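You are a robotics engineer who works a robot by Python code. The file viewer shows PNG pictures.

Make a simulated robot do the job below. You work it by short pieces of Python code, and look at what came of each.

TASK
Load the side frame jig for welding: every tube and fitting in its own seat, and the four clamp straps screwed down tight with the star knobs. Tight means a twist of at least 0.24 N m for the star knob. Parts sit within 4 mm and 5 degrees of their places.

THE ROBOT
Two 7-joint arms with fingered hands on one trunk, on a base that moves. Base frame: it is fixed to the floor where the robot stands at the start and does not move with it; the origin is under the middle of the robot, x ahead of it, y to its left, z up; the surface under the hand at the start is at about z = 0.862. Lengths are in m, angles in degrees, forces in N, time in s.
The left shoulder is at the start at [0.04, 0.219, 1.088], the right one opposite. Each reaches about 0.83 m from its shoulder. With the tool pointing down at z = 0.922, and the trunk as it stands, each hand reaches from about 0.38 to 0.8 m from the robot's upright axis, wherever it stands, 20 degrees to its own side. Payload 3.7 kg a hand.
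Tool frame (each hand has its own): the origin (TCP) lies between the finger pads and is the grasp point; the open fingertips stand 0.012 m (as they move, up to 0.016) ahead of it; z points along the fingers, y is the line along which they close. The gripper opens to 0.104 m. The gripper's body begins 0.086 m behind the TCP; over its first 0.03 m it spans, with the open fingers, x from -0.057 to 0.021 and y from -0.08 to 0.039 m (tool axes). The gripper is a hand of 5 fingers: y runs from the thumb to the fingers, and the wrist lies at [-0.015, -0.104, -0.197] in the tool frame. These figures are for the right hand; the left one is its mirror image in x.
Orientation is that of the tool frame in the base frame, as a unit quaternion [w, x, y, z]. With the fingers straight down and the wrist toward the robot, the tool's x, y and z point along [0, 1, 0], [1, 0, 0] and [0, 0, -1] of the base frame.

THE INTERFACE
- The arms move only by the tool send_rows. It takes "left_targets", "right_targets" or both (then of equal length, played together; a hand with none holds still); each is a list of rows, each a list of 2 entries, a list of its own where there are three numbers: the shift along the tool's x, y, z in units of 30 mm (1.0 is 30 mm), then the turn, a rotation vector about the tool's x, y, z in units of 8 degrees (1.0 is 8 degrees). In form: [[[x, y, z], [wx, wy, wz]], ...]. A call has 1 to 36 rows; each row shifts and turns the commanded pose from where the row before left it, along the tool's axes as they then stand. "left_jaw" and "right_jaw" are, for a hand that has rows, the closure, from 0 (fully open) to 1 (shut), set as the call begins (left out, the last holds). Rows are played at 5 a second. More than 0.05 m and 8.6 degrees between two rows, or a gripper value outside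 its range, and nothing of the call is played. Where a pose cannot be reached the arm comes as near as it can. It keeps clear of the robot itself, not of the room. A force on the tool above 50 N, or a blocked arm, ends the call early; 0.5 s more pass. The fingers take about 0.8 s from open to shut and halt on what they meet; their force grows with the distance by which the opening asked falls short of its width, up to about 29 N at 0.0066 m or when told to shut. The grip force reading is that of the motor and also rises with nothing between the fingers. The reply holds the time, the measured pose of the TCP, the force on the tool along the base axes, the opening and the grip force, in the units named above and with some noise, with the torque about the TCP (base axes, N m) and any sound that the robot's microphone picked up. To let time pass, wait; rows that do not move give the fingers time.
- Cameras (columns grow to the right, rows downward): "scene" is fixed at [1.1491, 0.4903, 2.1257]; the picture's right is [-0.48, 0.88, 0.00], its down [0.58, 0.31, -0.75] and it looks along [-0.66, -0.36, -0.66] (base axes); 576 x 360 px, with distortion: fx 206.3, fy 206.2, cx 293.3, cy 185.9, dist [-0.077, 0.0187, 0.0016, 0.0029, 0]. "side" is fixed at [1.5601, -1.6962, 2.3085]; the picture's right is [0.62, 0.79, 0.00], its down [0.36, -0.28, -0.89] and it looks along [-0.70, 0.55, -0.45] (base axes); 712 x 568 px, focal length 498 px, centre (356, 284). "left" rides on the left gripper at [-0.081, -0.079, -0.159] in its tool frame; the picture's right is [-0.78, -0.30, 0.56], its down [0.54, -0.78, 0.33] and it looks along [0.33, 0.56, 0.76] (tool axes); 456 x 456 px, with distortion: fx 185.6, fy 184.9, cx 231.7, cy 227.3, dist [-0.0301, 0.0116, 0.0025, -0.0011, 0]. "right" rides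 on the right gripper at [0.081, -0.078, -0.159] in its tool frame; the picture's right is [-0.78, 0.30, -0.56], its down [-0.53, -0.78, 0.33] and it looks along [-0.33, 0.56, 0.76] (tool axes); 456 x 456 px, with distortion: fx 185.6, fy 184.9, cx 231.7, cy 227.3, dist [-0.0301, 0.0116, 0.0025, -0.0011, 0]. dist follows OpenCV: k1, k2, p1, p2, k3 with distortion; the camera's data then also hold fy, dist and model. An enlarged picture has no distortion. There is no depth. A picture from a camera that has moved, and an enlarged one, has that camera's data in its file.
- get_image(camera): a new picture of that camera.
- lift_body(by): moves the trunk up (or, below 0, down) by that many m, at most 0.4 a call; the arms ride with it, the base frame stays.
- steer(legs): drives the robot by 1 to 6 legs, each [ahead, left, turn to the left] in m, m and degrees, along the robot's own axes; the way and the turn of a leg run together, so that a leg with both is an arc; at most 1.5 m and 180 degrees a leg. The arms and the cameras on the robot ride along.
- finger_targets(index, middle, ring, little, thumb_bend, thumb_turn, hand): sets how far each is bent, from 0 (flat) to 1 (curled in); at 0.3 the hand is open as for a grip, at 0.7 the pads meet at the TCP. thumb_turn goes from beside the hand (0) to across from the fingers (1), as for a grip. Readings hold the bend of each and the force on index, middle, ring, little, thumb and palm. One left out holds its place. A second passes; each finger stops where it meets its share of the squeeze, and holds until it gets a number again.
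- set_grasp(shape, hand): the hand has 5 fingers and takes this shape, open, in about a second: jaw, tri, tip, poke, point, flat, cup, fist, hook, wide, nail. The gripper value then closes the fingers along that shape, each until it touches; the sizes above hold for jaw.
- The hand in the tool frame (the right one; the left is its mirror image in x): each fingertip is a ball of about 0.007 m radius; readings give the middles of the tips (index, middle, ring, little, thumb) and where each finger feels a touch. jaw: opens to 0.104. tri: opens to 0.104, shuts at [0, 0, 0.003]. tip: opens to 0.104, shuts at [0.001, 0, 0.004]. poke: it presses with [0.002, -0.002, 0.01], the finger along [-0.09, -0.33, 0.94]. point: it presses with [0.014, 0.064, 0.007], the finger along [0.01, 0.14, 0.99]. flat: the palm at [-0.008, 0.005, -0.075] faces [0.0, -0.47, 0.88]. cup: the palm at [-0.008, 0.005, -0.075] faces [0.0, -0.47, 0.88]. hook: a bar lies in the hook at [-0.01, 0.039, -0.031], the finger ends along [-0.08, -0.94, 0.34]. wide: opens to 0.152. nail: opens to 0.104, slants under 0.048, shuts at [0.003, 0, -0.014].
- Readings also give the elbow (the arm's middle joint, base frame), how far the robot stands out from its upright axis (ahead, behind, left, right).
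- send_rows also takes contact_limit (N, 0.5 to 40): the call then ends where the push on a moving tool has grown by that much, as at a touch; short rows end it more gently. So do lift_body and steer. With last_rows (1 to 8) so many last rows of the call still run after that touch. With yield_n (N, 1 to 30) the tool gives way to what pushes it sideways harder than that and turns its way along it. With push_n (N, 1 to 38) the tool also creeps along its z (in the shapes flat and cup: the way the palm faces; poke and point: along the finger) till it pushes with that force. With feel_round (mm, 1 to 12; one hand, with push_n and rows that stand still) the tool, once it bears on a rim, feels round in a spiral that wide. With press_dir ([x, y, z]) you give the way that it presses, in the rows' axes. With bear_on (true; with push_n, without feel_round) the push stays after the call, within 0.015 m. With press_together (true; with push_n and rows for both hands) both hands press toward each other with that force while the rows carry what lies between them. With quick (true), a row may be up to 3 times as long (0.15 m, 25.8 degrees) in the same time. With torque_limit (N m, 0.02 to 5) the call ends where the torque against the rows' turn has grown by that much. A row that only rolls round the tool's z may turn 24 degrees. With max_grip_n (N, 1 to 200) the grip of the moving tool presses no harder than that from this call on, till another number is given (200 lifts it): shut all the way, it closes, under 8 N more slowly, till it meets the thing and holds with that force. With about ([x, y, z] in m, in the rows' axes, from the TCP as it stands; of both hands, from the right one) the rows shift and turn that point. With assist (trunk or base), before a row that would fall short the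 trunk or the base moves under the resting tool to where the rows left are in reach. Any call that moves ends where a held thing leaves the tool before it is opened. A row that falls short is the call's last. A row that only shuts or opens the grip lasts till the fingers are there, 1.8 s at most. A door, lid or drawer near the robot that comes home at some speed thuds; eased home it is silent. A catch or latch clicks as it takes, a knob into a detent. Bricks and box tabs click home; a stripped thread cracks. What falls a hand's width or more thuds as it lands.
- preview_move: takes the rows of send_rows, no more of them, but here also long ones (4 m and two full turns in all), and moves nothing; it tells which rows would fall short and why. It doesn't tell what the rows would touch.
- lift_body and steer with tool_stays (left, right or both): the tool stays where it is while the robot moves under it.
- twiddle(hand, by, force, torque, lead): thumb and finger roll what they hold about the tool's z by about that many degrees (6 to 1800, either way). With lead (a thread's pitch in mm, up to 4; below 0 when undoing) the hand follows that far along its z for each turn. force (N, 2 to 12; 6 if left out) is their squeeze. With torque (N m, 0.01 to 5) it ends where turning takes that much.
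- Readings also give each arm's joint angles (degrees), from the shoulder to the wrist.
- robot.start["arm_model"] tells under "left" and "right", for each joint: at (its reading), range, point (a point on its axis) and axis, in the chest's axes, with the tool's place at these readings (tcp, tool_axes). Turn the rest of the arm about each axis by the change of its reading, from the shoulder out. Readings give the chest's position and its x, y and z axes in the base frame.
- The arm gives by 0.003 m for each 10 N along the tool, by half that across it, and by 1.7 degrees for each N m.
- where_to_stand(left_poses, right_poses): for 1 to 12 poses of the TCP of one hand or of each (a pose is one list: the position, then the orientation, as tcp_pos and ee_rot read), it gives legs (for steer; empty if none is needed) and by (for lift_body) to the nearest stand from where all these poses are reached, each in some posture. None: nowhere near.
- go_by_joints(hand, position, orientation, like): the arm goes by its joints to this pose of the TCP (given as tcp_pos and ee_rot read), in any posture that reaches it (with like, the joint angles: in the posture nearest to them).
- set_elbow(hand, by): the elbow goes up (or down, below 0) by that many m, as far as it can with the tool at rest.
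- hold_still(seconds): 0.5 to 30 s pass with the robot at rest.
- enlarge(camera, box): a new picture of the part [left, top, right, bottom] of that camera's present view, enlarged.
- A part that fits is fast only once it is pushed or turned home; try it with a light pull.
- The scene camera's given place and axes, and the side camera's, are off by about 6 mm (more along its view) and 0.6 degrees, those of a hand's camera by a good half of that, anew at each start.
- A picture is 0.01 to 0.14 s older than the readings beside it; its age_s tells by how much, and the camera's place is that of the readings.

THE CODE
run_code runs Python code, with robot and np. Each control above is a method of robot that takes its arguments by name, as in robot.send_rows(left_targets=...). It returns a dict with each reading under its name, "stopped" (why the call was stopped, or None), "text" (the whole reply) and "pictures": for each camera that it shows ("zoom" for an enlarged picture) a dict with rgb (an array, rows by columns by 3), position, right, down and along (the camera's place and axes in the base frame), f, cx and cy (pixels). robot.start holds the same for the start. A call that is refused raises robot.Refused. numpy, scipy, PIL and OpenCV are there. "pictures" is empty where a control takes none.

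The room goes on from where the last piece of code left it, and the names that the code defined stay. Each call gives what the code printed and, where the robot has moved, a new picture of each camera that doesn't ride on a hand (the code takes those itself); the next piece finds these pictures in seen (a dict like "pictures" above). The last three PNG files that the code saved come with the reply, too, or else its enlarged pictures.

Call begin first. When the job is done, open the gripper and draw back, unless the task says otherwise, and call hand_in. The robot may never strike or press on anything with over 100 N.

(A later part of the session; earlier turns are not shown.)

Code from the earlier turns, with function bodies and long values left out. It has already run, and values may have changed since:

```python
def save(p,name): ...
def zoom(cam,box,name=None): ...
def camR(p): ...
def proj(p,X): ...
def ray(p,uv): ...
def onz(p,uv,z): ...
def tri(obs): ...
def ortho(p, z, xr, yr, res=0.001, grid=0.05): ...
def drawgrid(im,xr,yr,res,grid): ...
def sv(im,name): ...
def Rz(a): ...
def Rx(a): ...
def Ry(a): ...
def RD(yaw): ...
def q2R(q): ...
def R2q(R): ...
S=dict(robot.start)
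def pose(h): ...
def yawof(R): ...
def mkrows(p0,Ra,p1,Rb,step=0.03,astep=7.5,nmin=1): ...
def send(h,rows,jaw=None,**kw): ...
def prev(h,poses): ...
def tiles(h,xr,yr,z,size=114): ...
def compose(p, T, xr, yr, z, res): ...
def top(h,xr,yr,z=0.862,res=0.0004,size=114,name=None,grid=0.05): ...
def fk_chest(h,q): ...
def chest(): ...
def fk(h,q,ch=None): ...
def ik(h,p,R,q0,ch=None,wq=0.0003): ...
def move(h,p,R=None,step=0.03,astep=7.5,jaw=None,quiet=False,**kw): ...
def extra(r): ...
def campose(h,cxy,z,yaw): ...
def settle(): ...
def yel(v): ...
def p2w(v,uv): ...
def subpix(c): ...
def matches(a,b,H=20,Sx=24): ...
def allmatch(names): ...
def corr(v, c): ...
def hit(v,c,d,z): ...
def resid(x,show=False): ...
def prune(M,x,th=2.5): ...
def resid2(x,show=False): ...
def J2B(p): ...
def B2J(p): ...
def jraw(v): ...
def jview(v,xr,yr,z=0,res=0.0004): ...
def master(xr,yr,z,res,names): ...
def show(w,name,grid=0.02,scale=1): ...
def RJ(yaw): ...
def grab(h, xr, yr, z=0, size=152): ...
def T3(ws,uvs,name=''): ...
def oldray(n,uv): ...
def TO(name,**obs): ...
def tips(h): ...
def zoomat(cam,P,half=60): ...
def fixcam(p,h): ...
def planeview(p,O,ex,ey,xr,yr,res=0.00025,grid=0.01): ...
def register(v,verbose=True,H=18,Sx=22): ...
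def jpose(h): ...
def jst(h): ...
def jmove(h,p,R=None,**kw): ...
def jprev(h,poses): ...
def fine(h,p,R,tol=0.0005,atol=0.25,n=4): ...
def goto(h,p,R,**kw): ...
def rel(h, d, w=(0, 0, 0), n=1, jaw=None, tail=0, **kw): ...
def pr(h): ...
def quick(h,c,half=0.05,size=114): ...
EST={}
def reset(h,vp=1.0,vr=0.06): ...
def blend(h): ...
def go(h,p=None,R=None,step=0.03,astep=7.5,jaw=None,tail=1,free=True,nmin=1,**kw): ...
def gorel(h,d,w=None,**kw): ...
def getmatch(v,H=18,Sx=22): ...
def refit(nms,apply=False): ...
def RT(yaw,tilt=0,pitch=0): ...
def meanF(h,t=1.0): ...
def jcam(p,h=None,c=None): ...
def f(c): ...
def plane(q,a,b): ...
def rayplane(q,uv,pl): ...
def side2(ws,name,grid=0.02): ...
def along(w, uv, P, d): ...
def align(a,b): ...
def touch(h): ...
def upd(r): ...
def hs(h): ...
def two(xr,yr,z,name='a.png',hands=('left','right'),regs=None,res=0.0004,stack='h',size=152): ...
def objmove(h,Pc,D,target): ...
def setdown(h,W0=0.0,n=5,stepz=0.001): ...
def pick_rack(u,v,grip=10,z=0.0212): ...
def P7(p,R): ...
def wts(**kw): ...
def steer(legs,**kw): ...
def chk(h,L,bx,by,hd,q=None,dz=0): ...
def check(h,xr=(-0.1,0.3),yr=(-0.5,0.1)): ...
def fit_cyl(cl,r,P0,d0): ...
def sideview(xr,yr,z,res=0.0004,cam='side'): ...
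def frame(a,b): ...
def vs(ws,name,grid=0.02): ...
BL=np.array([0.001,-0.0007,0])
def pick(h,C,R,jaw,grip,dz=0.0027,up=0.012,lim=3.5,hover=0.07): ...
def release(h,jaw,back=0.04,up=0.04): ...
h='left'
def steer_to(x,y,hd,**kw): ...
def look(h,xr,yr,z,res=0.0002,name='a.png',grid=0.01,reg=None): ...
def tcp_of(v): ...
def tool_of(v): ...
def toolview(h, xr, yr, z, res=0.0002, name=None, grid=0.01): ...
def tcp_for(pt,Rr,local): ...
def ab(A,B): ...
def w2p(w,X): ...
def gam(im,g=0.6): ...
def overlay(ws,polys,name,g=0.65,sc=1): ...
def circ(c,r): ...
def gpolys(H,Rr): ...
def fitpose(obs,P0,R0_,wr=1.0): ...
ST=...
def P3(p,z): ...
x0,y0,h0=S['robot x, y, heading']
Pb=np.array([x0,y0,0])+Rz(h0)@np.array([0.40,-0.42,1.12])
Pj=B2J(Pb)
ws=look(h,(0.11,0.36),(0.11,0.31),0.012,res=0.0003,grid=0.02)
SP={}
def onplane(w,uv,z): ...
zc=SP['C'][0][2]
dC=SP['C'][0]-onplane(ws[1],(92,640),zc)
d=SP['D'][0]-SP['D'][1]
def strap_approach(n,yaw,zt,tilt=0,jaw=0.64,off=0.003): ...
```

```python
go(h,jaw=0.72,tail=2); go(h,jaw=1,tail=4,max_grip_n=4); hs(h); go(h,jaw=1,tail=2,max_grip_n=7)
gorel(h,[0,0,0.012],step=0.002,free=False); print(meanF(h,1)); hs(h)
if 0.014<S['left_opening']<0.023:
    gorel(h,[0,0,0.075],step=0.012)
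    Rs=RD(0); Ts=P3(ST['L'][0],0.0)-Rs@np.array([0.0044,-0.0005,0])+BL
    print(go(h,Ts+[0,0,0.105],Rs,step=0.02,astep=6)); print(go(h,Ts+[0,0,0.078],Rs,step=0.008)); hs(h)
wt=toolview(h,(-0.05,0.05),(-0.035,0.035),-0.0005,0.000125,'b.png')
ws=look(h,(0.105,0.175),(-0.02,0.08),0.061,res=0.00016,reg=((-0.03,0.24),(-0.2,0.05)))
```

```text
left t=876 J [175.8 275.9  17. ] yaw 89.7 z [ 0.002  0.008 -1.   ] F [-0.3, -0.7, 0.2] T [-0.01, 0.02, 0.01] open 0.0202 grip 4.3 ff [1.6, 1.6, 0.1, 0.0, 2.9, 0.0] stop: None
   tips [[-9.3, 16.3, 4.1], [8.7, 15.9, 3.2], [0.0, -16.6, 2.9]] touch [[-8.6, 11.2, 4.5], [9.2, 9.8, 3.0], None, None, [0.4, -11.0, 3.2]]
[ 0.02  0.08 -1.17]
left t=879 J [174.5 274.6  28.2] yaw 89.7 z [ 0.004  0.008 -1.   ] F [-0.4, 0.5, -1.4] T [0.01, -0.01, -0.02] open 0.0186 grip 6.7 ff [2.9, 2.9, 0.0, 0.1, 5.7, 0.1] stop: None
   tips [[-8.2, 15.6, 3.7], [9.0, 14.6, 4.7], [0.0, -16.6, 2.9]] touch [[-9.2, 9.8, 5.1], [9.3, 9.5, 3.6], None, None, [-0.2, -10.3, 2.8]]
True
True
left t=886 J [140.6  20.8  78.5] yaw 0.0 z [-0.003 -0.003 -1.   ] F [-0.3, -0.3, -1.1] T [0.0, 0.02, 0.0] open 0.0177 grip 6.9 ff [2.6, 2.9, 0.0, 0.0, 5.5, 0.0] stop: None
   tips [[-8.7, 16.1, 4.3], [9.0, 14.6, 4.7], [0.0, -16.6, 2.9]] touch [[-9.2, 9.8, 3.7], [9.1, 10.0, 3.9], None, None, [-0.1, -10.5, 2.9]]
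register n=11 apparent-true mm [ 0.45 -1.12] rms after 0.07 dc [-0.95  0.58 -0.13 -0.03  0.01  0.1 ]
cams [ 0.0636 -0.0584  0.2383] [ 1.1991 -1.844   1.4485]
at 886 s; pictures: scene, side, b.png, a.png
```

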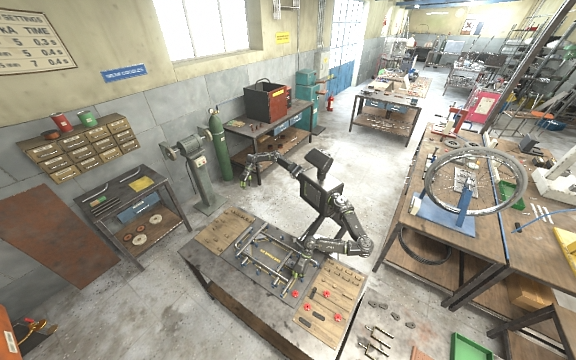

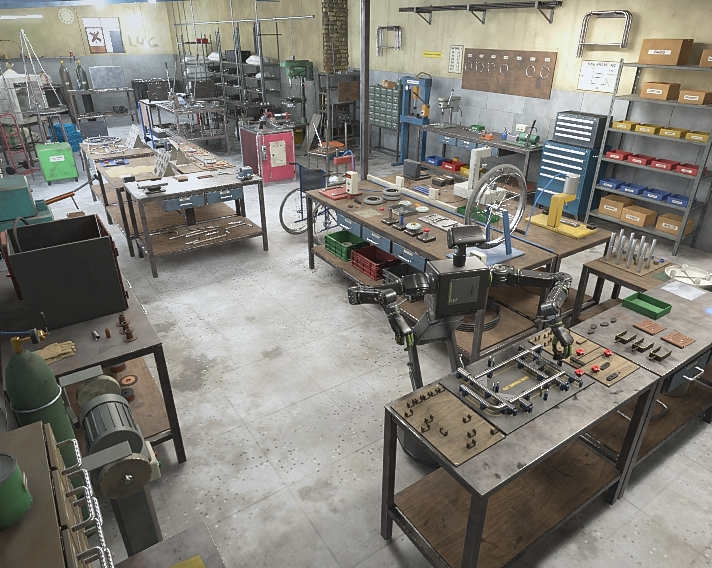

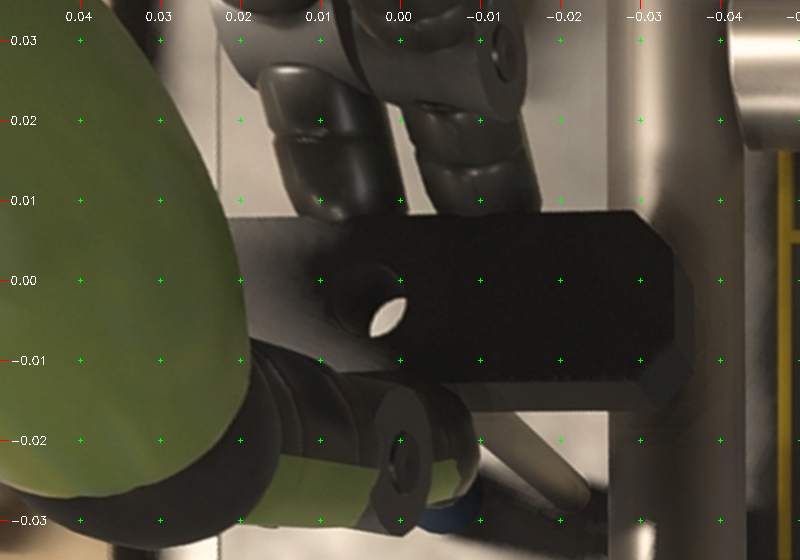

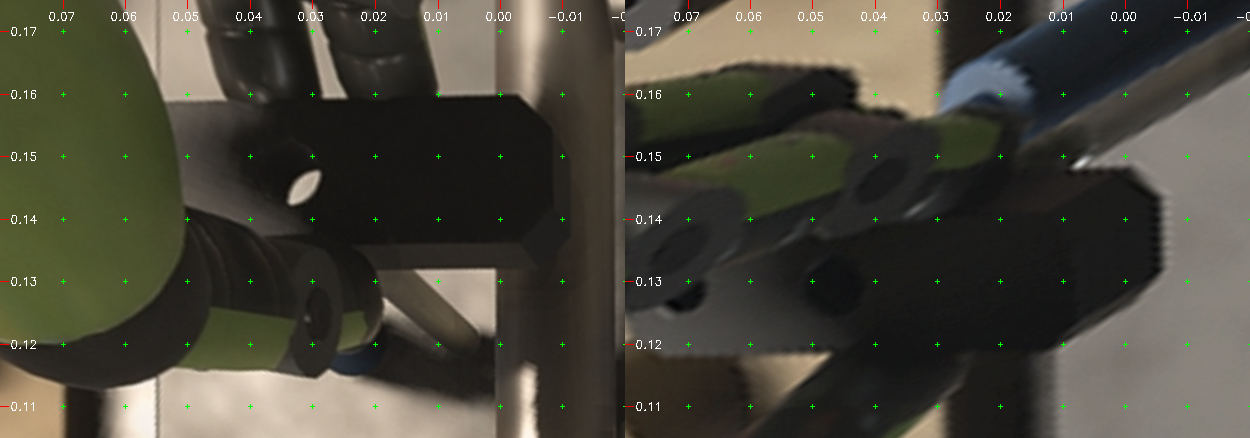

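```python
W2=0.0107
SPOLY=np.array([[-0.0382,-W2+0.005,0],[-0.0382,W2-0.005,0],[-0.0332,W2,0],[0.0265,W2,0],[0.032,0.0075,0],[0.0345,0.002,0],[0.0345,-0.002,0],[0.032,-0.0075,0],[0.0265,-W2,0],[-0.0332,-W2,0]])
dz10=np.array([0,0,0.010])
def spolys(H,Rr): return [(H+SPOLY@Rr.T,(0,255,0)),(H+(SPOLY+dz10)@Rr.T,(255,255,0)),(H+circ([0,0,0],0.00475)@Rr.T,(0,255,0)),(H+circ(dz10,0.00475)@Rr.T,(255,255,0)),(H+circ([0.024,0,0],0.00375)@Rr.T,(0,255,0))]
def studpolys(n): return [(circ(P3(ST[n][0],0.061),0.004),(255,0,0)),(circ(P3(ST[n][1],0.0525),0.002),(255,0,0))]
Pt,Rt=tool_of(ws[0]['v']); print(Pt,yawof(Rt))
Hl=np.array([0.004,-0.0022,-0.0005]); Rl=Rz(-1.1)
Hh=Pt+Rt@Hl; Rr=Rt@Rl; print(Hh,yawof(Rr))
overlay(ws,spolys(Hh,Rr)+studpolys('L'),'a.png',g=0.45,sc=1.25)
```

```text
[0.1413 0.0206 0.0786] -0.04382609622271551
[0.1391 0.0246 0.0791] 1.0561739037772846
at 886 s; pictures: a.png
```

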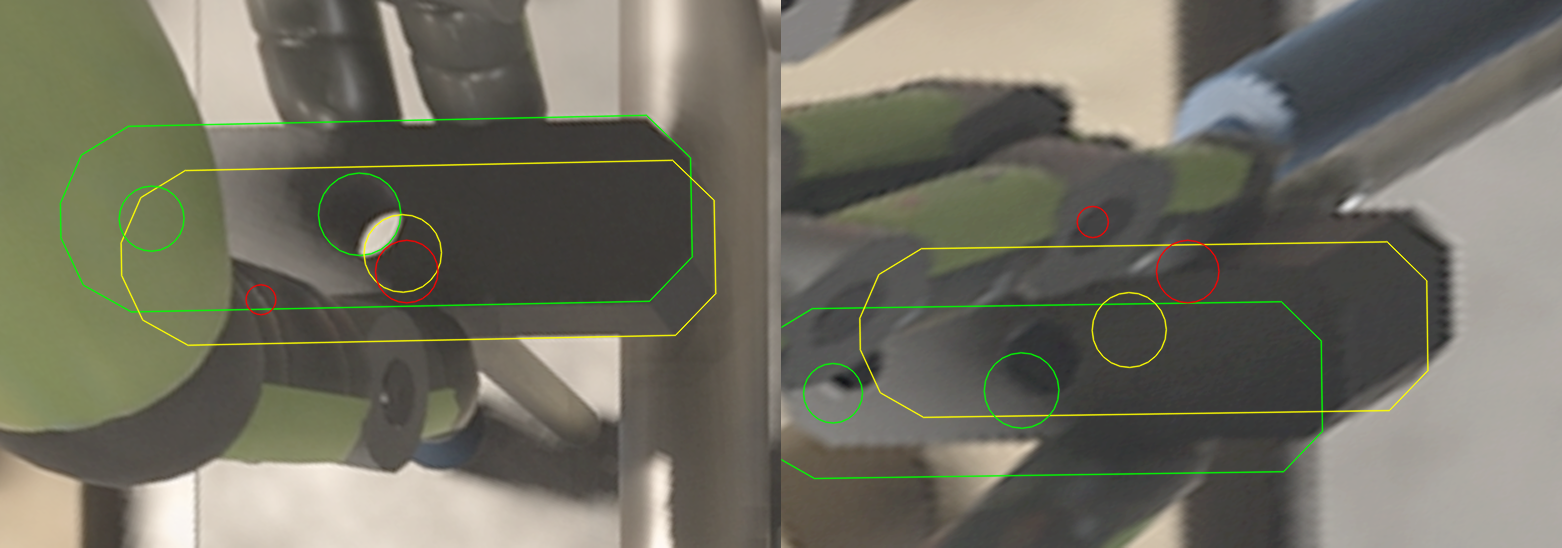

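```python
gorel(h,[-0.0004,0.0017,-0.003],w=[0,0,-1.1],free=False); hs(h)
ws=look(h,(0.105,0.175),(-0.02,0.08),0.061,res=0.00016,reg=((-0.03,0.24),(-0.2,0.05)))
Pt,Rt=tool_of(ws[0]['v']); print(Pt,yawof(Rt))
Hl=np.array([0.0057,-0.0006,0.0028]); Hh=Pt+Rt@Hl; Rr=Rt@Rl; print(Hh,yawof(Rr))
overlay(ws,spolys(Hh,Rr)+studpolys('L'),'a.png',g=0.45,sc=1.25)
```

```text
left t=887 J [142.3  22.3  75.1] yaw -1.0 z [ 0.004  0.002 -1.   ] F [-0.2, -0.1, -1.2] T [-0.02, 0.05, 0.01] open 0.0177 grip 6.6 ff [2.7, 3.0, 0.1, 0.0, 5.5, 0.1] stop: None
   tips [[-8.7, 16.1, 4.3], [9.0, 14.6, 4.7], [0.0, -16.6, 2.9]] touch [[-8.6, 10.6, 3.7], [8.7, 10.4, 4.1], None, None, [-0.2, -11.1, 2.5]]
register n=9 apparent-true mm [ 0.32 -0.15] rms after 0.05 dc [-0.13  0.29 -0.42  0.03 -0.02  0.05]
cams [ 0.0606 -0.0573  0.2341] [ 1.1991 -1.844   1.4485]
[0.1409 0.0217 0.0757] -0.9340454731900107
[0.1404 0.0274 0.0729] 0.16595452680998934
at 887 s; pictures: scene, side, a.png
```

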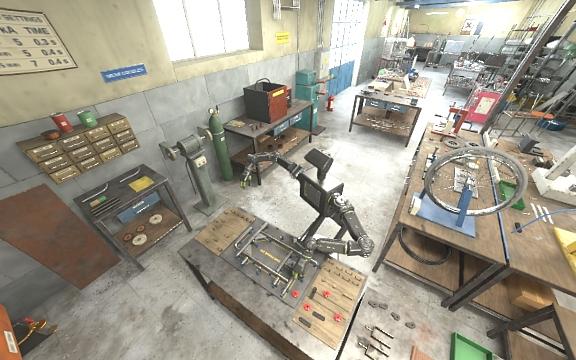

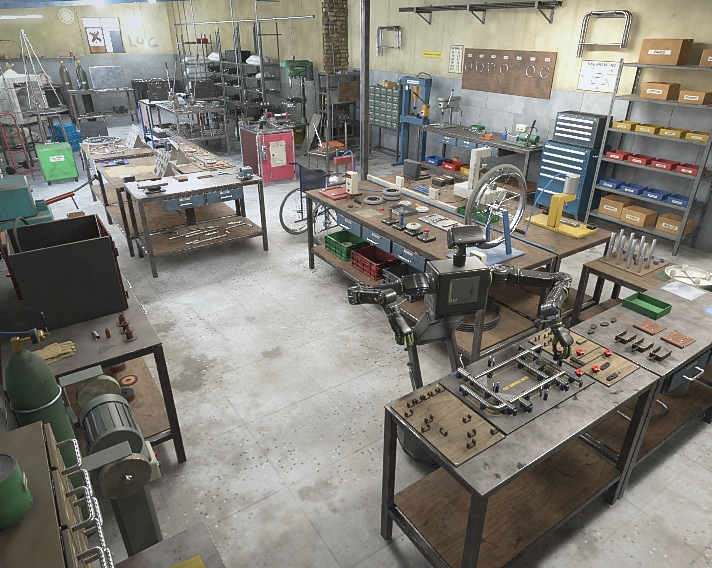

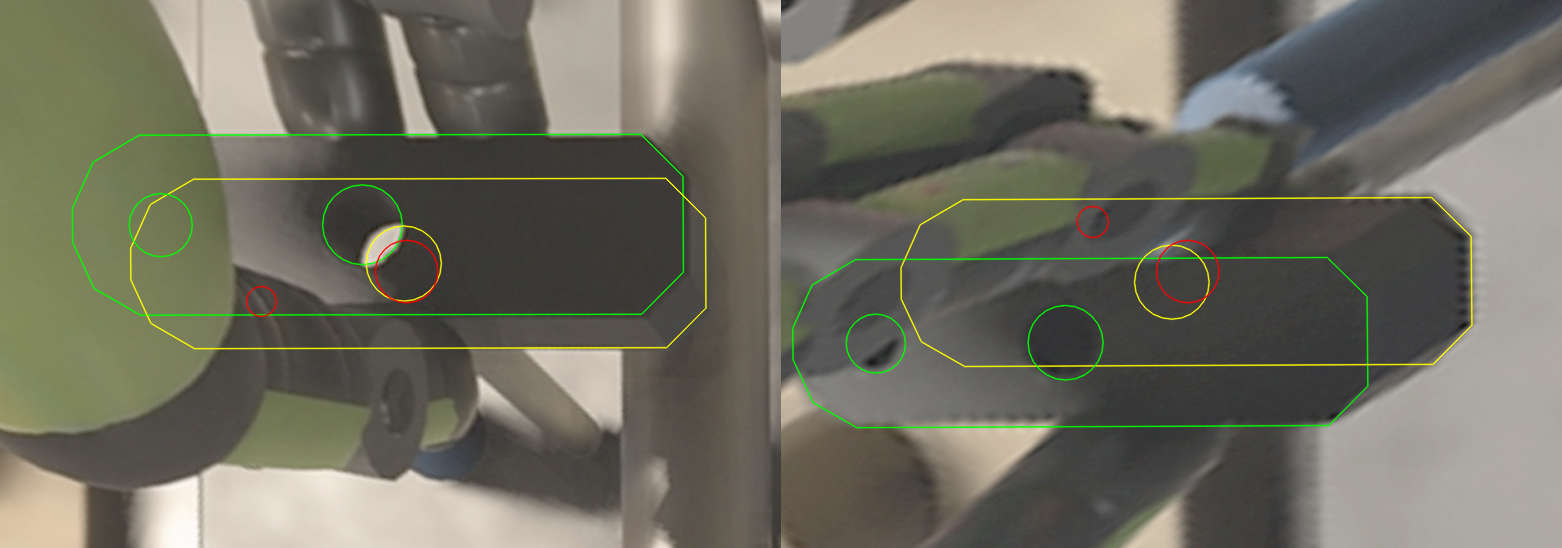

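```python
gorel(h,[0,0.0005,0],free=False,tail=0)
ok=gorel(h,[0,0,-0.026],step=0.0015,free=False,contact_limit=2.0); hs(h); print(ok,meanF(h,0.6))
ws=look(h,(0.105,0.175),(-0.02,0.08),0.048,res=0.00016,reg=((-0.03,0.24),(-0.2,0.05)))
Pt,Rt=tool_of(ws[0]['v']); Hh=Pt+Rt@Hl; Rr=Rt@Rl; print(Hh,yawof(Rr))
overlay(ws,spolys(Hh,Rr)+studpolys('L'),'a.png',g=0.45,sc=1.25)
```

```text
left t=891 J [140.4  23.1  51. ] yaw -1.0 z [ 0.004  0.002 -1.   ] F [0.4, 0.1, -1.2] T [-0.03, 0.02, -0.01] open 0.0177 grip 7.1 ff [2.6, 3.0, 0.1, 0.1, 5.6, 0.1] stop: None
   tips [[-8.7, 16.1, 4.3], [9.0, 14.6, 4.7], [0.0, -16.6, 2.9]] touch [[-8.8, 10.0, 4.1], [9.0, 9.8, 2.7], None, None, [-0.4, -11.2, 2.9]]
True [ 0.27 -0.19 -0.73]
register n=6 apparent-true mm [ 0.42 -0.49] rms after 0.03 dc [-0.2   0.54 -0.07 -0.07 -0.   -0.05]
cams [ 0.061  -0.0564  0.2086] [ 1.1991 -1.844   1.4485]
[0.1402 0.0279 0.0469] 0.2338792971265989
at 892 s; pictures: scene, side, a.png
```

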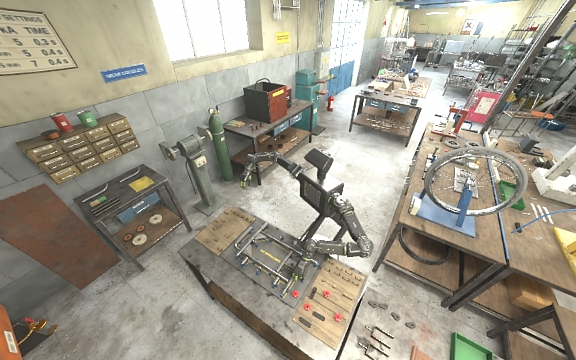

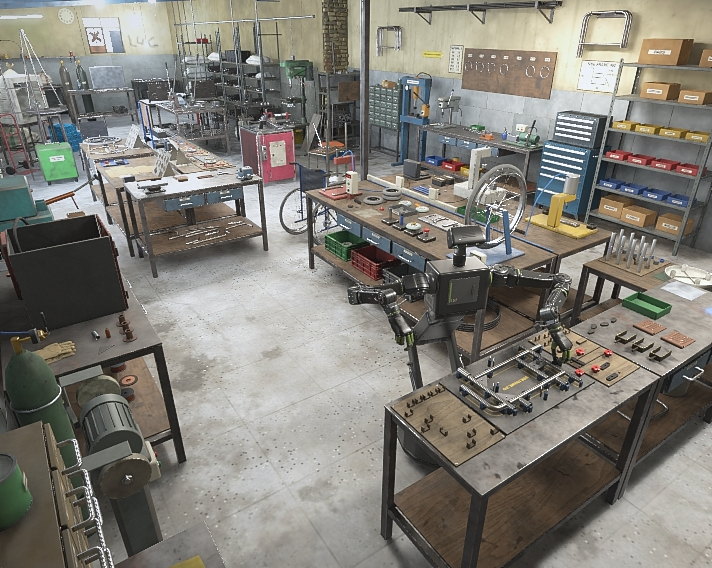

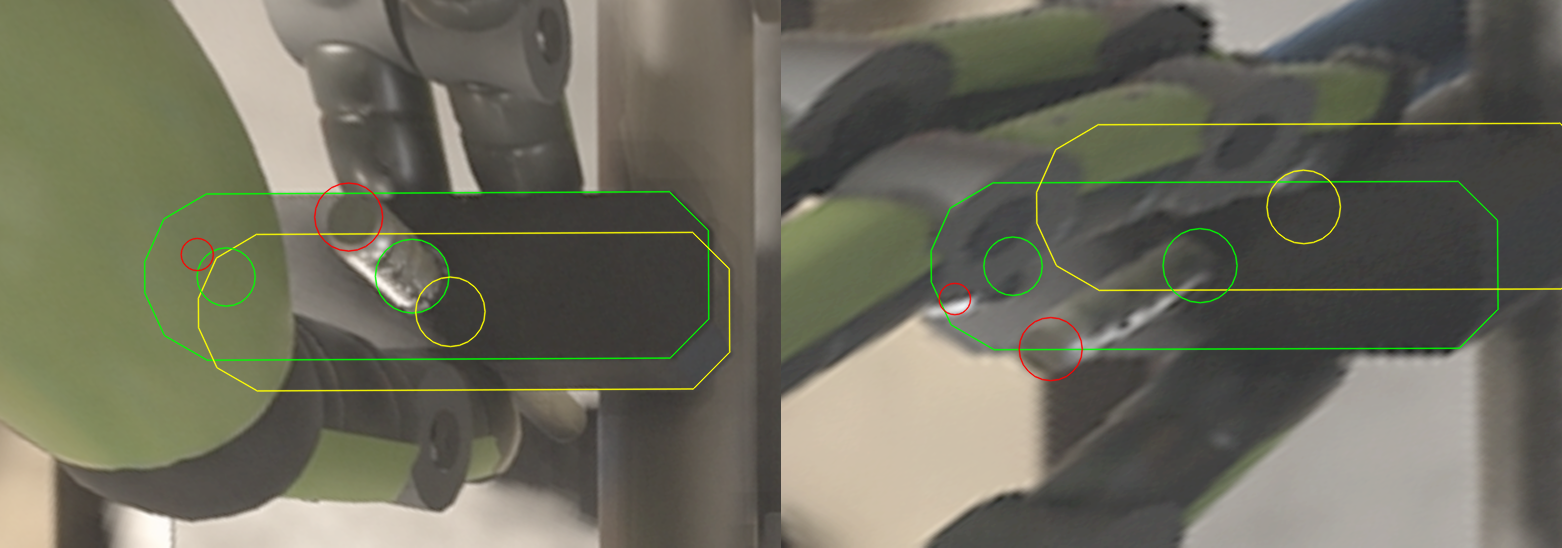

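```python
ok=gorel(h,[0,0,-0.003],step=0.001,free=False,contact_limit=2.0); hs(h); print(ok,meanF(h,0.6))
go(h,jaw=0.66,tail=3); hs(h); gorel(h,[0,0,0.025],step=0.005,contact_limit=2.5,tail=0); gorel(h,[0,0.02,0.03])
ws=look(h,(0.105,0.175),(-0.02,0.08),0.048,res=0.00016,reg=((-0.03,0.24),(-0.2,0.05)))
overlay(ws,spolys(P3(ST['L'][0],0.048),RD(0))[:1]+studpolys('L'),'a.png',g=0.45,sc=1.25)
```

```text
NOTE: stopped in row 3 (left hand): the force on the tool changed by as much as was asked; the commanded pose now lies on the row's line, as far along as the tool got
left t=893 J [140.1  23.   50.8] yaw -1.0 z [ 0.004  0.002 -1.   ] F [0.1, 0.0, 0.3] T [-0.03, 0.05, 0.02] open 0.0177 grip 7.2 ff [2.7, 3.2, 0.1, 0.0, 5.9, 0.0] stop: stopped in row 3 (left hand): the force on the tool changed by as much as was asked; the commanded pose now lies on the row's line, as far along as the tool got
   tips [[-8.7, 16.1, 4.3], [9.3, 15.0, 3.0], [0.0, -16.6, 2.9]] touch [[-8.5, 10.0, 4.0], [8.4, 10.8, 2.3], None, None, [0.5, -10.6, 2.1]]
False [0.06 0.02 0.13]
left t=895 J [140.2  23.1  50.8] yaw -1.0 z [ 0.004  0.002 -1.   ] F [-0.7, 0.2, -0.9] T [0.01, 0.01, 0.01] open 0.0347 grip 0.1 ff [0.0, 0.1, 0.0, 0.0, 0.0, 0.0] stop: None
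   tips [[-9.1, 25.3, 4.6], [9.0, 25.1, 4.0], [-0.2, -26.3, 3.9]] touch [None, None, None, None, None]
register n=4 apparent-true mm [ 0.32 -0.73] rms after 0.03 dc [-0.22  0.53  0.2  -0.04 -0.01 -0.01]
cams [ 0.0614 -0.0348  0.2639] [ 1.1991 -1.844   1.4485]
at 898 s; pictures: scene, side, a.png
```

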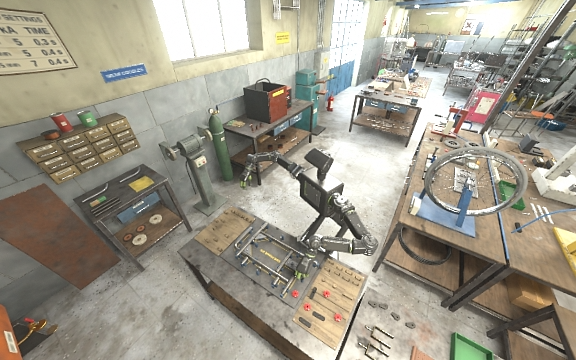

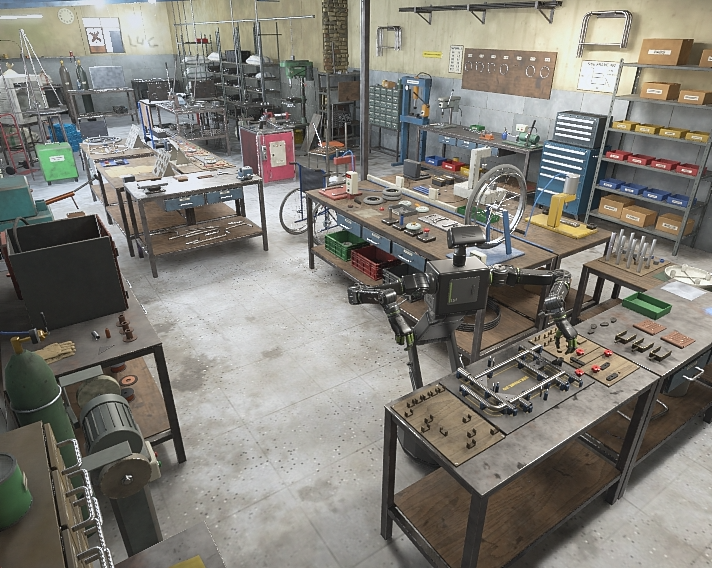

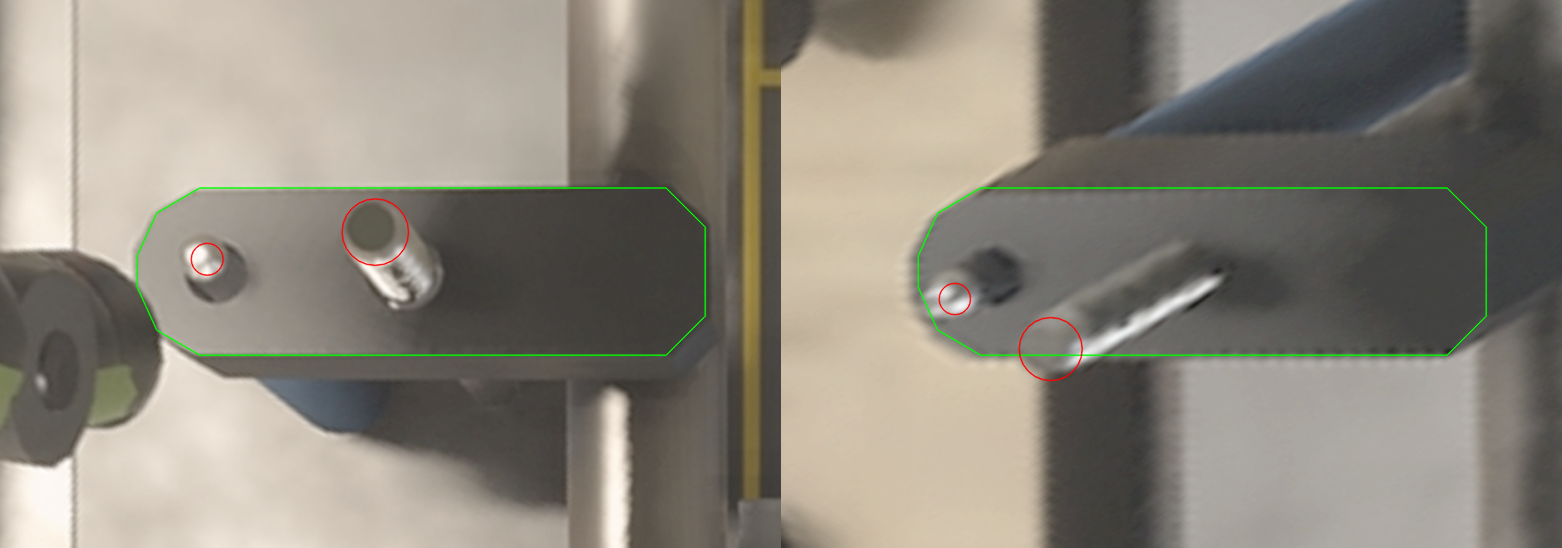

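```python
go(h,[0.16,0.12,0.11],RD(45))
strap_approach('D',90,0.0152)
wt=toolview(h,(-0.05,0.05),(-0.035,0.035),0.0,0.000125,'b.png')
```

```text
yaw 94.28915332881849 [0.1717 0.1439 0.0152]
every row is in reach
left t=906 J [172.2 143.8  15.4] yaw 94.3 z [-0.002  0.002 -1.   ] F [0.4, 0.5, 0.0] T [0.03, -0.01, 0.01] open 0.0361 grip 0.1 ff [0.0, 0.0, 0.1, 0.0, 0.0, 0.0] stop: None
   tips [[-9.0, 25.9, 3.7], [9.3, 25.6, 4.6], [-0.3, -27.4, 2.9]] touch [None, None, None, None, None]
True [91.3, 54.7, -107.2, 83.7, 70.5, -103.9, 143.0] [0.4556, 0.4582, 1.1506]
at 906 s; pictures: scene, side, b.png
```

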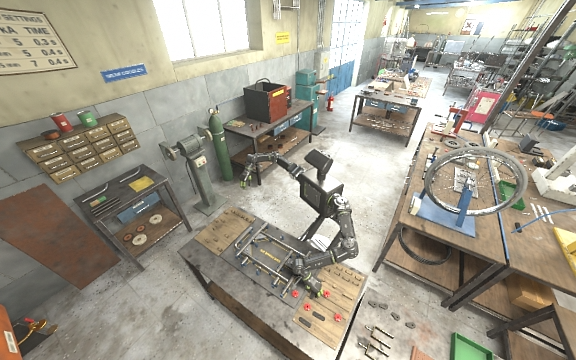

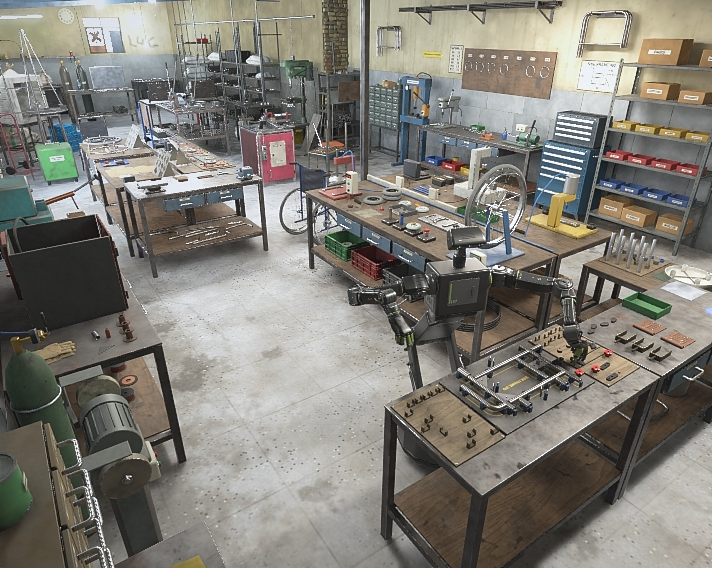

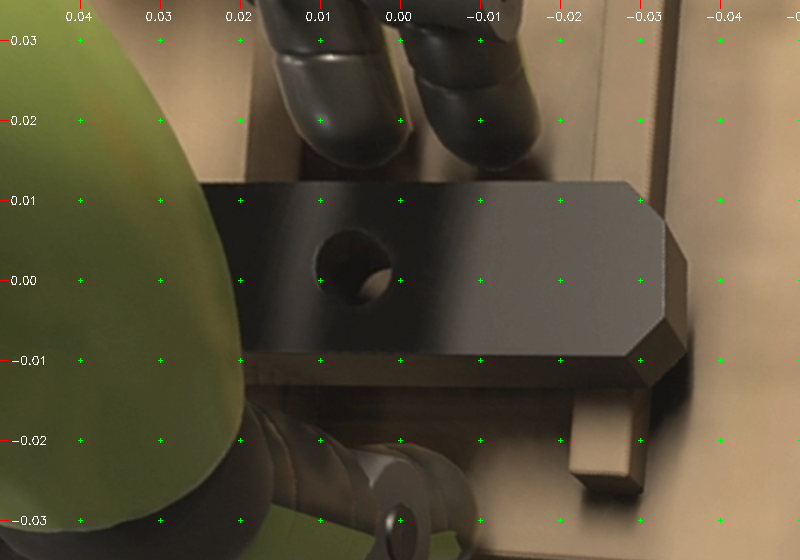

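```python
def strap_lift(dx,dy):
    gorel(h,EST[h]['R']@np.array([dx,dy,0]),free=False,tail=0)
    go(h,jaw=0.72,tail=2); go(h,jaw=1,tail=4,max_grip_n=4); go(h,jaw=1,tail=2,max_grip_n=7); hs(h)
    gorel(h,[0,0,0.012],step=0.002,free=False); print(meanF(h,0.6)); hs(h)
    return 0.014<S['left_opening']<0.023
def strap_hover(n,yaw,Hl,z=0.076,via=None):
    Rs=RD(yaw); Ts=P3(ST[n][0],0.0)-Rs@np.array([Hl[0],Hl[1],0])
    print(jprev(h,[(Ts+[0,0,0.11],Rs),(Ts+[0,0,0.047],Rs)]))
    p=EST[h]['p'].copy(); p[2]=0.10; go(h,p,step=0.012,tail=0)
    ok=go(h,Ts+[0,0,0.10],Rs,step=0.02,astep=6) and go(h,Ts+[0,0,z],Rs,step=0.008); hs(h); return ok
def strap_look(n,Hl,Rl,z=0.061,show_=True):
    s,e=ST[n]; c=np.array(s)+0.0*(np.array(e)-s); along_u=abs(e[0]-s[0])>0.01
    xr,yr=((c[0]-0.05,c[0]+0.05),(c[1]-0.04,c[1]+0.04)) if along_u else ((c[0]-0.035,c[0]+0.035),(c[1]-0.05,c[1]+0.05))
    ws=look(h,xr,yr,z,res=0.00016,reg=((-0.05,0.26),(max(-0.47,c[1]-0.2),min(0.05,c[1]+0.2))))
    Pt,Rt=tool_of(ws[0]['v']); Hh=Pt+Rt@Hl; Rr=Rt@Rl; print('tool',Pt,yawof(Rt),'hole',Hh,yawof(Rr),'stud',s)
    overlay(ws,spolys(Hh,Rr)+studpolys(n),'a.png',g=0.45,sc=1.2); return ws,Pt,Rt
if strap_lift(0.0015,0.0014):
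    Hl=np.array([0.0045,-0.0005,0.001]); Rl=Rz(0)
    strap_hover('R',0,Hl); ws,Pt,Rt=strap_look('R',Hl,Rl)
```

```text
left t=910 J [170.6 144.7  14.8] yaw 94.3 z [-0.     0.004 -1.   ] F [0.7, -0.5, 0.8] T [-0.03, 0.01, -0.04] open 0.017 grip 6.7 ff [3.6, 3.0, 0.1, 0.0, 6.6, 0.1] stop: None
   tips [[-9.6, 14.9, 3.8], [7.4, 16.1, 3.5], [-0.2, -17.3, 2.7]] touch [[-9.4, 10.3, 3.8], [8.2, 11.5, 3.1], None, None, [0.5, -10.9, 2.9]]
[ 0.23  0.18 -0.69]
left t=912 J [171.1 145.8  27. ] yaw 94.3 z [-0.     0.004 -1.   ] F [-0.9, -0.3, -0.7] T [0.01, -0.01, 0.02] open 0.017 grip 7.6 ff [3.7, 2.9, 0.0, 0.0, 6.5, 0.1] stop: None
   tips [[-9.1, 16.1, 3.9], [9.2, 16.0, 4.0], [-0.2, -17.3, 2.7]] touch [[-9.3, 10.2, 3.5], [8.3, 10.6, 3.8], None, None, [0.1, -11.4, 3.4]]
every row is in reach
left t=921 J [ 101.6 -371.4   74.2] yaw 0.2 z [ 0.004 -0.001 -1.   ] F [0.0, 0.3, -0.6] T [0.01, 0.04, 0.02] open 0.0161 grip 7.1 ff [3.9, 2.2, 0.0, 0.0, 5.9, 0.1] stop: None
   tips [[-8.4, 15.2, 3.5], [9.4, 15.1, 4.7], [-0.4, -17.1, 2.8]] touch [[-9.5, 9.9, 3.9], [9.6, 10.4, 4.7], None, None, [-0.2, -12.1, 3.5]]
register n=29 apparent-true mm [2.2 0.4] rms after 0.05 dc [ 0.81  1.86  1.3  -0.13 -0.08  0.02]
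cams [ 0.0224 -0.4516  0.2321] [ 1.1991 -1.844   1.4485]
tool [ 0.1009 -0.3715  0.0734] 0.12268262600953882 hole [ 0.1004 -0.367   0.0724] 0.12268262600953882 stud (0.1001, -0.367)
at 921 s; pictures: scene, side, a.png
```

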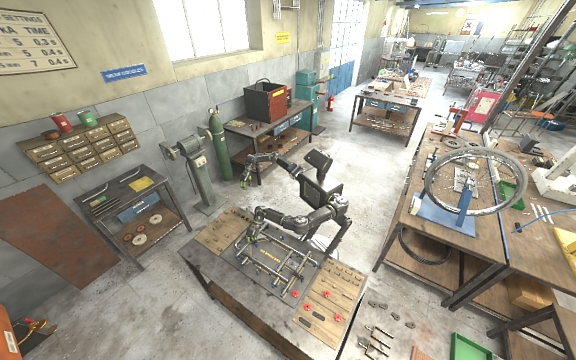

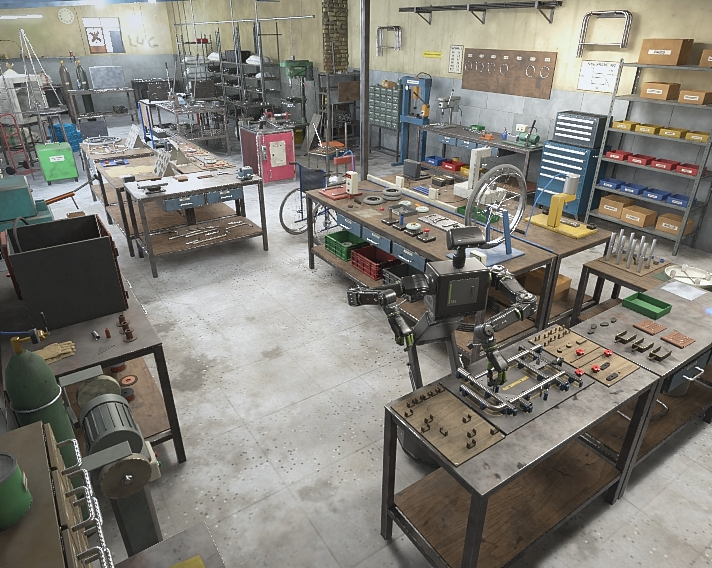

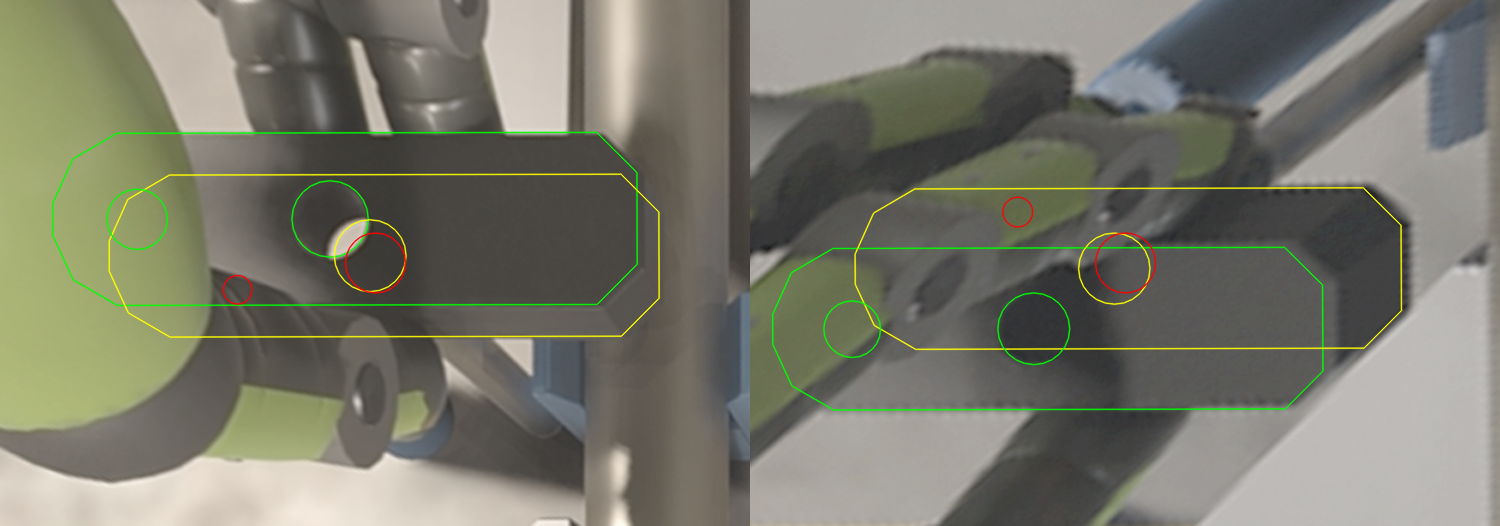

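```python
def strap_down(n,Hl,Rl,ztop):
    ok=gorel(h,[0,0,0.0465-ztop],step=0.0015,free=False,contact_limit=2.0); hs(h); F_=meanF(h,0.6); print(ok,F_)
    if ok: ok=gorel(h,[0,0,-0.003],step=0.001,free=False,contact_limit=2.0); F_=meanF(h,0.6); print(ok,F_); hs(h)
    z=jpose(h)[0][2]-Hl[2]; print('top z',z)
    if z<0.0505:
        go(h,jaw=0.66,tail=3); hs(h); gorel(h,[0,0,0.025],step=0.005,contact_limit=2.5,tail=0); R=EST[h]['R']; gorel(h,0.02*R[:,0]+[0,0,0.03])
        s,e=ST[n]; c=np.array(s); d=np.array(e)-c; along_u=abs(d[0])>0.01
        xr,yr=((c[0]-0.05,c[0]+0.05),(c[1]-0.04,c[1]+0.04)) if along_u else ((c[0]-0.035,c[0]+0.035),(c[1]-0.05,c[1]+0.05))
        ws=look(h,xr,yr,0.048,res=0.00016,reg=((-0.05,0.26),(max(-0.47,c[1]-0.2),min(0.05,c[1]+0.2))))
        overlay(ws,spolys(P3(s,0.048),RD(np.degrees(np.arctan2(d[1],d[0]))-90))[:1]+studpolys(n),'a.png',g=0.45,sc=1.2); return True
    strap_look(n,Hl,Rl); return False
print(strap_down('R',Hl,Rl,0.0724))
```

```text
NOTE: stopped in row 7 (left hand): the force on the tool changed by as much as was asked; the commanded pose now lies on the row's line, as far along as the tool got
left t=923 J [ 101.4 -372.7   68.4] yaw 0.2 z [ 0.001 -0.001 -1.   ] F [-0.7, 1.8, -1.3] T [0.0, 0.01, 0.02] open 0.0147 grip 7.2 ff [3.6, 2.3, 0.1, 0.1, 7.0, 0.0] stop: stopped in row 7 (left hand): the force on the tool changed by as much as was asked; the commanded pose now lies on the row's line, as far along as the tool got
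   tips [[-8.1, 14.0, 4.4], [9.4, 15.1, 4.7], [0.5, -18.0, 3.2]] touch [[-8.4, 9.4, 3.9], [9.6, 10.2, 3.8], None, None, [-1.0, -11.9, 3.0]]
False [-1.07  2.4  -1.38]
top z 0.06728962296315344
register n=30 apparent-true mm [ 0.92 -1.56] rms after 0.05 dc [-0.8   1.26 -0.6   0.01 -0.01 -0.03]
cams [ 0.0239 -0.4529  0.2271] [ 1.1991 -1.844   1.4485]
tool [ 0.1022 -0.373   0.0682] 0.14106089231764468 hole [ 0.1017 -0.3685  0.0672] 0.14106089231764468 stud (0.1001, -0.367)
False
at 923 s; pictures: scene, side, a.png
```

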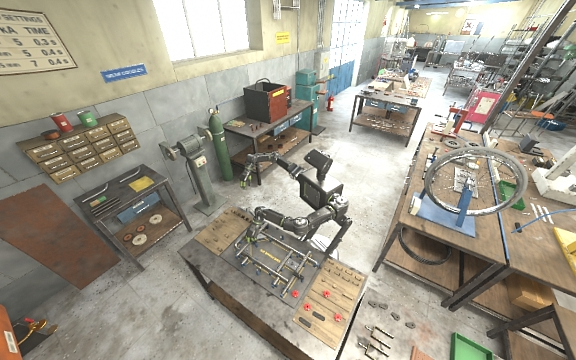

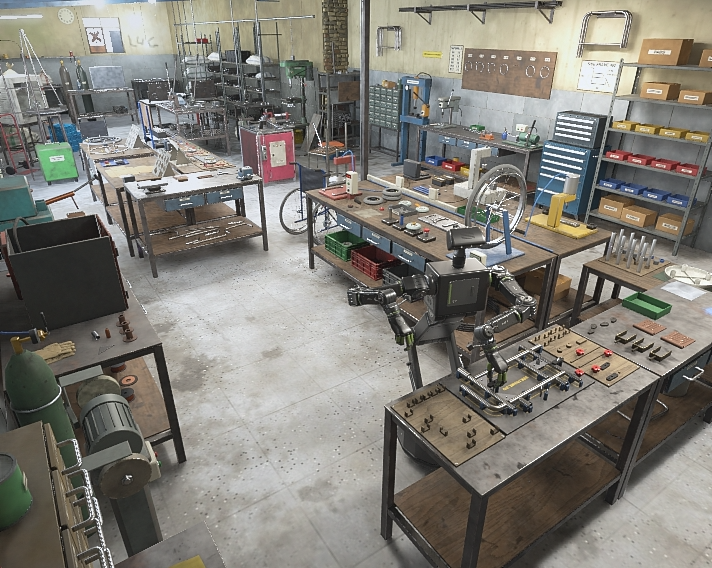

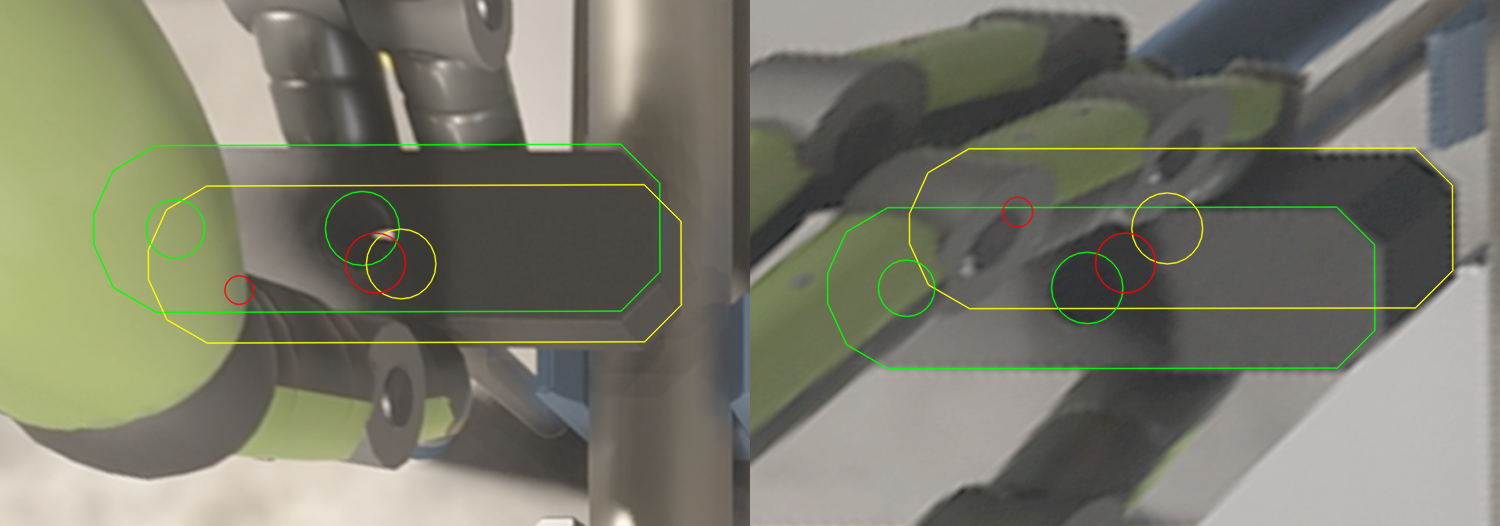

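```python
gorel(h,[-0.001,0.0014,0],free=False); print(meanF(h,0.6)); hs(h)
print(strap_down('R',Hl,Rl,0.0672))
```

```text
[-0.13 -0.44 -1.17]
left t=925 J [ 101.2 -369.6   68.3] yaw 0.2 z [ 0.001 -0.001 -1.   ] F [0.2, -0.1, -0.5] T [0.02, 0.02, -0.01] open 0.0166 grip 7.2 ff [3.7, 2.8, 0.0, 0.0, 6.6, 0.0] stop: None
   tips [[-8.1, 14.5, 3.9], [9.4, 15.1, 4.7], [-0.2, -17.2, 2.7]] touch [[-8.1, 10.0, 4.5], [9.5, 9.5, 3.7], None, None, [0.1, -11.6, 3.2]]
left t=928 J [ 101.2 -369.6   48.4] yaw 0.2 z [ 0.001 -0.001 -1.   ] F [-0.4, -0.2, 0.0] T [0.0, -0.01, -0.01] open 0.0167 grip 7.1 ff [3.7, 2.6, 0.0, 0.1, 6.4, 0.0] stop: None
   tips [[-8.1, 14.5, 3.9], [9.4, 15.1, 4.7], [-0.2, -17.2, 2.7]] touch [[-8.5, 10.2, 4.8], [9.1, 10.1, 4.1], None, None, [-0.1, -12.7, 2.9]]
True [ 0.01 -0.54 -0.78]
NOTE: stopped in row 2 (left hand): the force on the tool changed by as much as was asked; the commanded pose now lies on the row's line, as far along as the tool got
False [-0.08 -0.38  0.14]
left t=930 J [ 101.  -370.1   48.1] yaw 0.1 z [ 0.001 -0.001 -1.   ] F [0.7, -0.6, 0.5] T [-0.02, -0.01, -0.02] open 0.0173 grip 6.5 ff [3.8, 2.8, 0.0, 0.0, 6.6, 0.0] stop: None
   tips [[-8.1, 14.5, 3.9], [9.4, 15.1, 4.7], [-0.2, -17.2, 2.7]] touch [[-8.3, 9.6, 3.9], [8.3, 10.5, 3.6], None, None, [-0.4, -11.9, 2.8]]
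top z 0.047089622963153444
left t=932 J [ 101.  -369.9   48.1] yaw 0.1 z [ 0.001 -0.001 -1.   ] F [0.6, 0.3, 0.0] T [0.01, 0.02, -0.02] open 0.0353 grip 0.1 ff [0.1, 0.0, 0.1, 0.0, 0.0, 0.0] stop: None
   tips [[-7.6, 24.2, 4.3], [9.3, 25.5, 3.8], [0.1, -25.8, 3.1]] touch [None, None, None, None, None]
register n=19 apparent-true mm [ 0.11 -0.28] rms after 0.04 dc [-0.05  0.65  0.23  0.05 -0.04 -0.01]
cams [ 0.0232 -0.4313  0.2615] [ 1.1991 -1.844   1.4485]
True
at 935 s; pictures: scene, side, a.png
```

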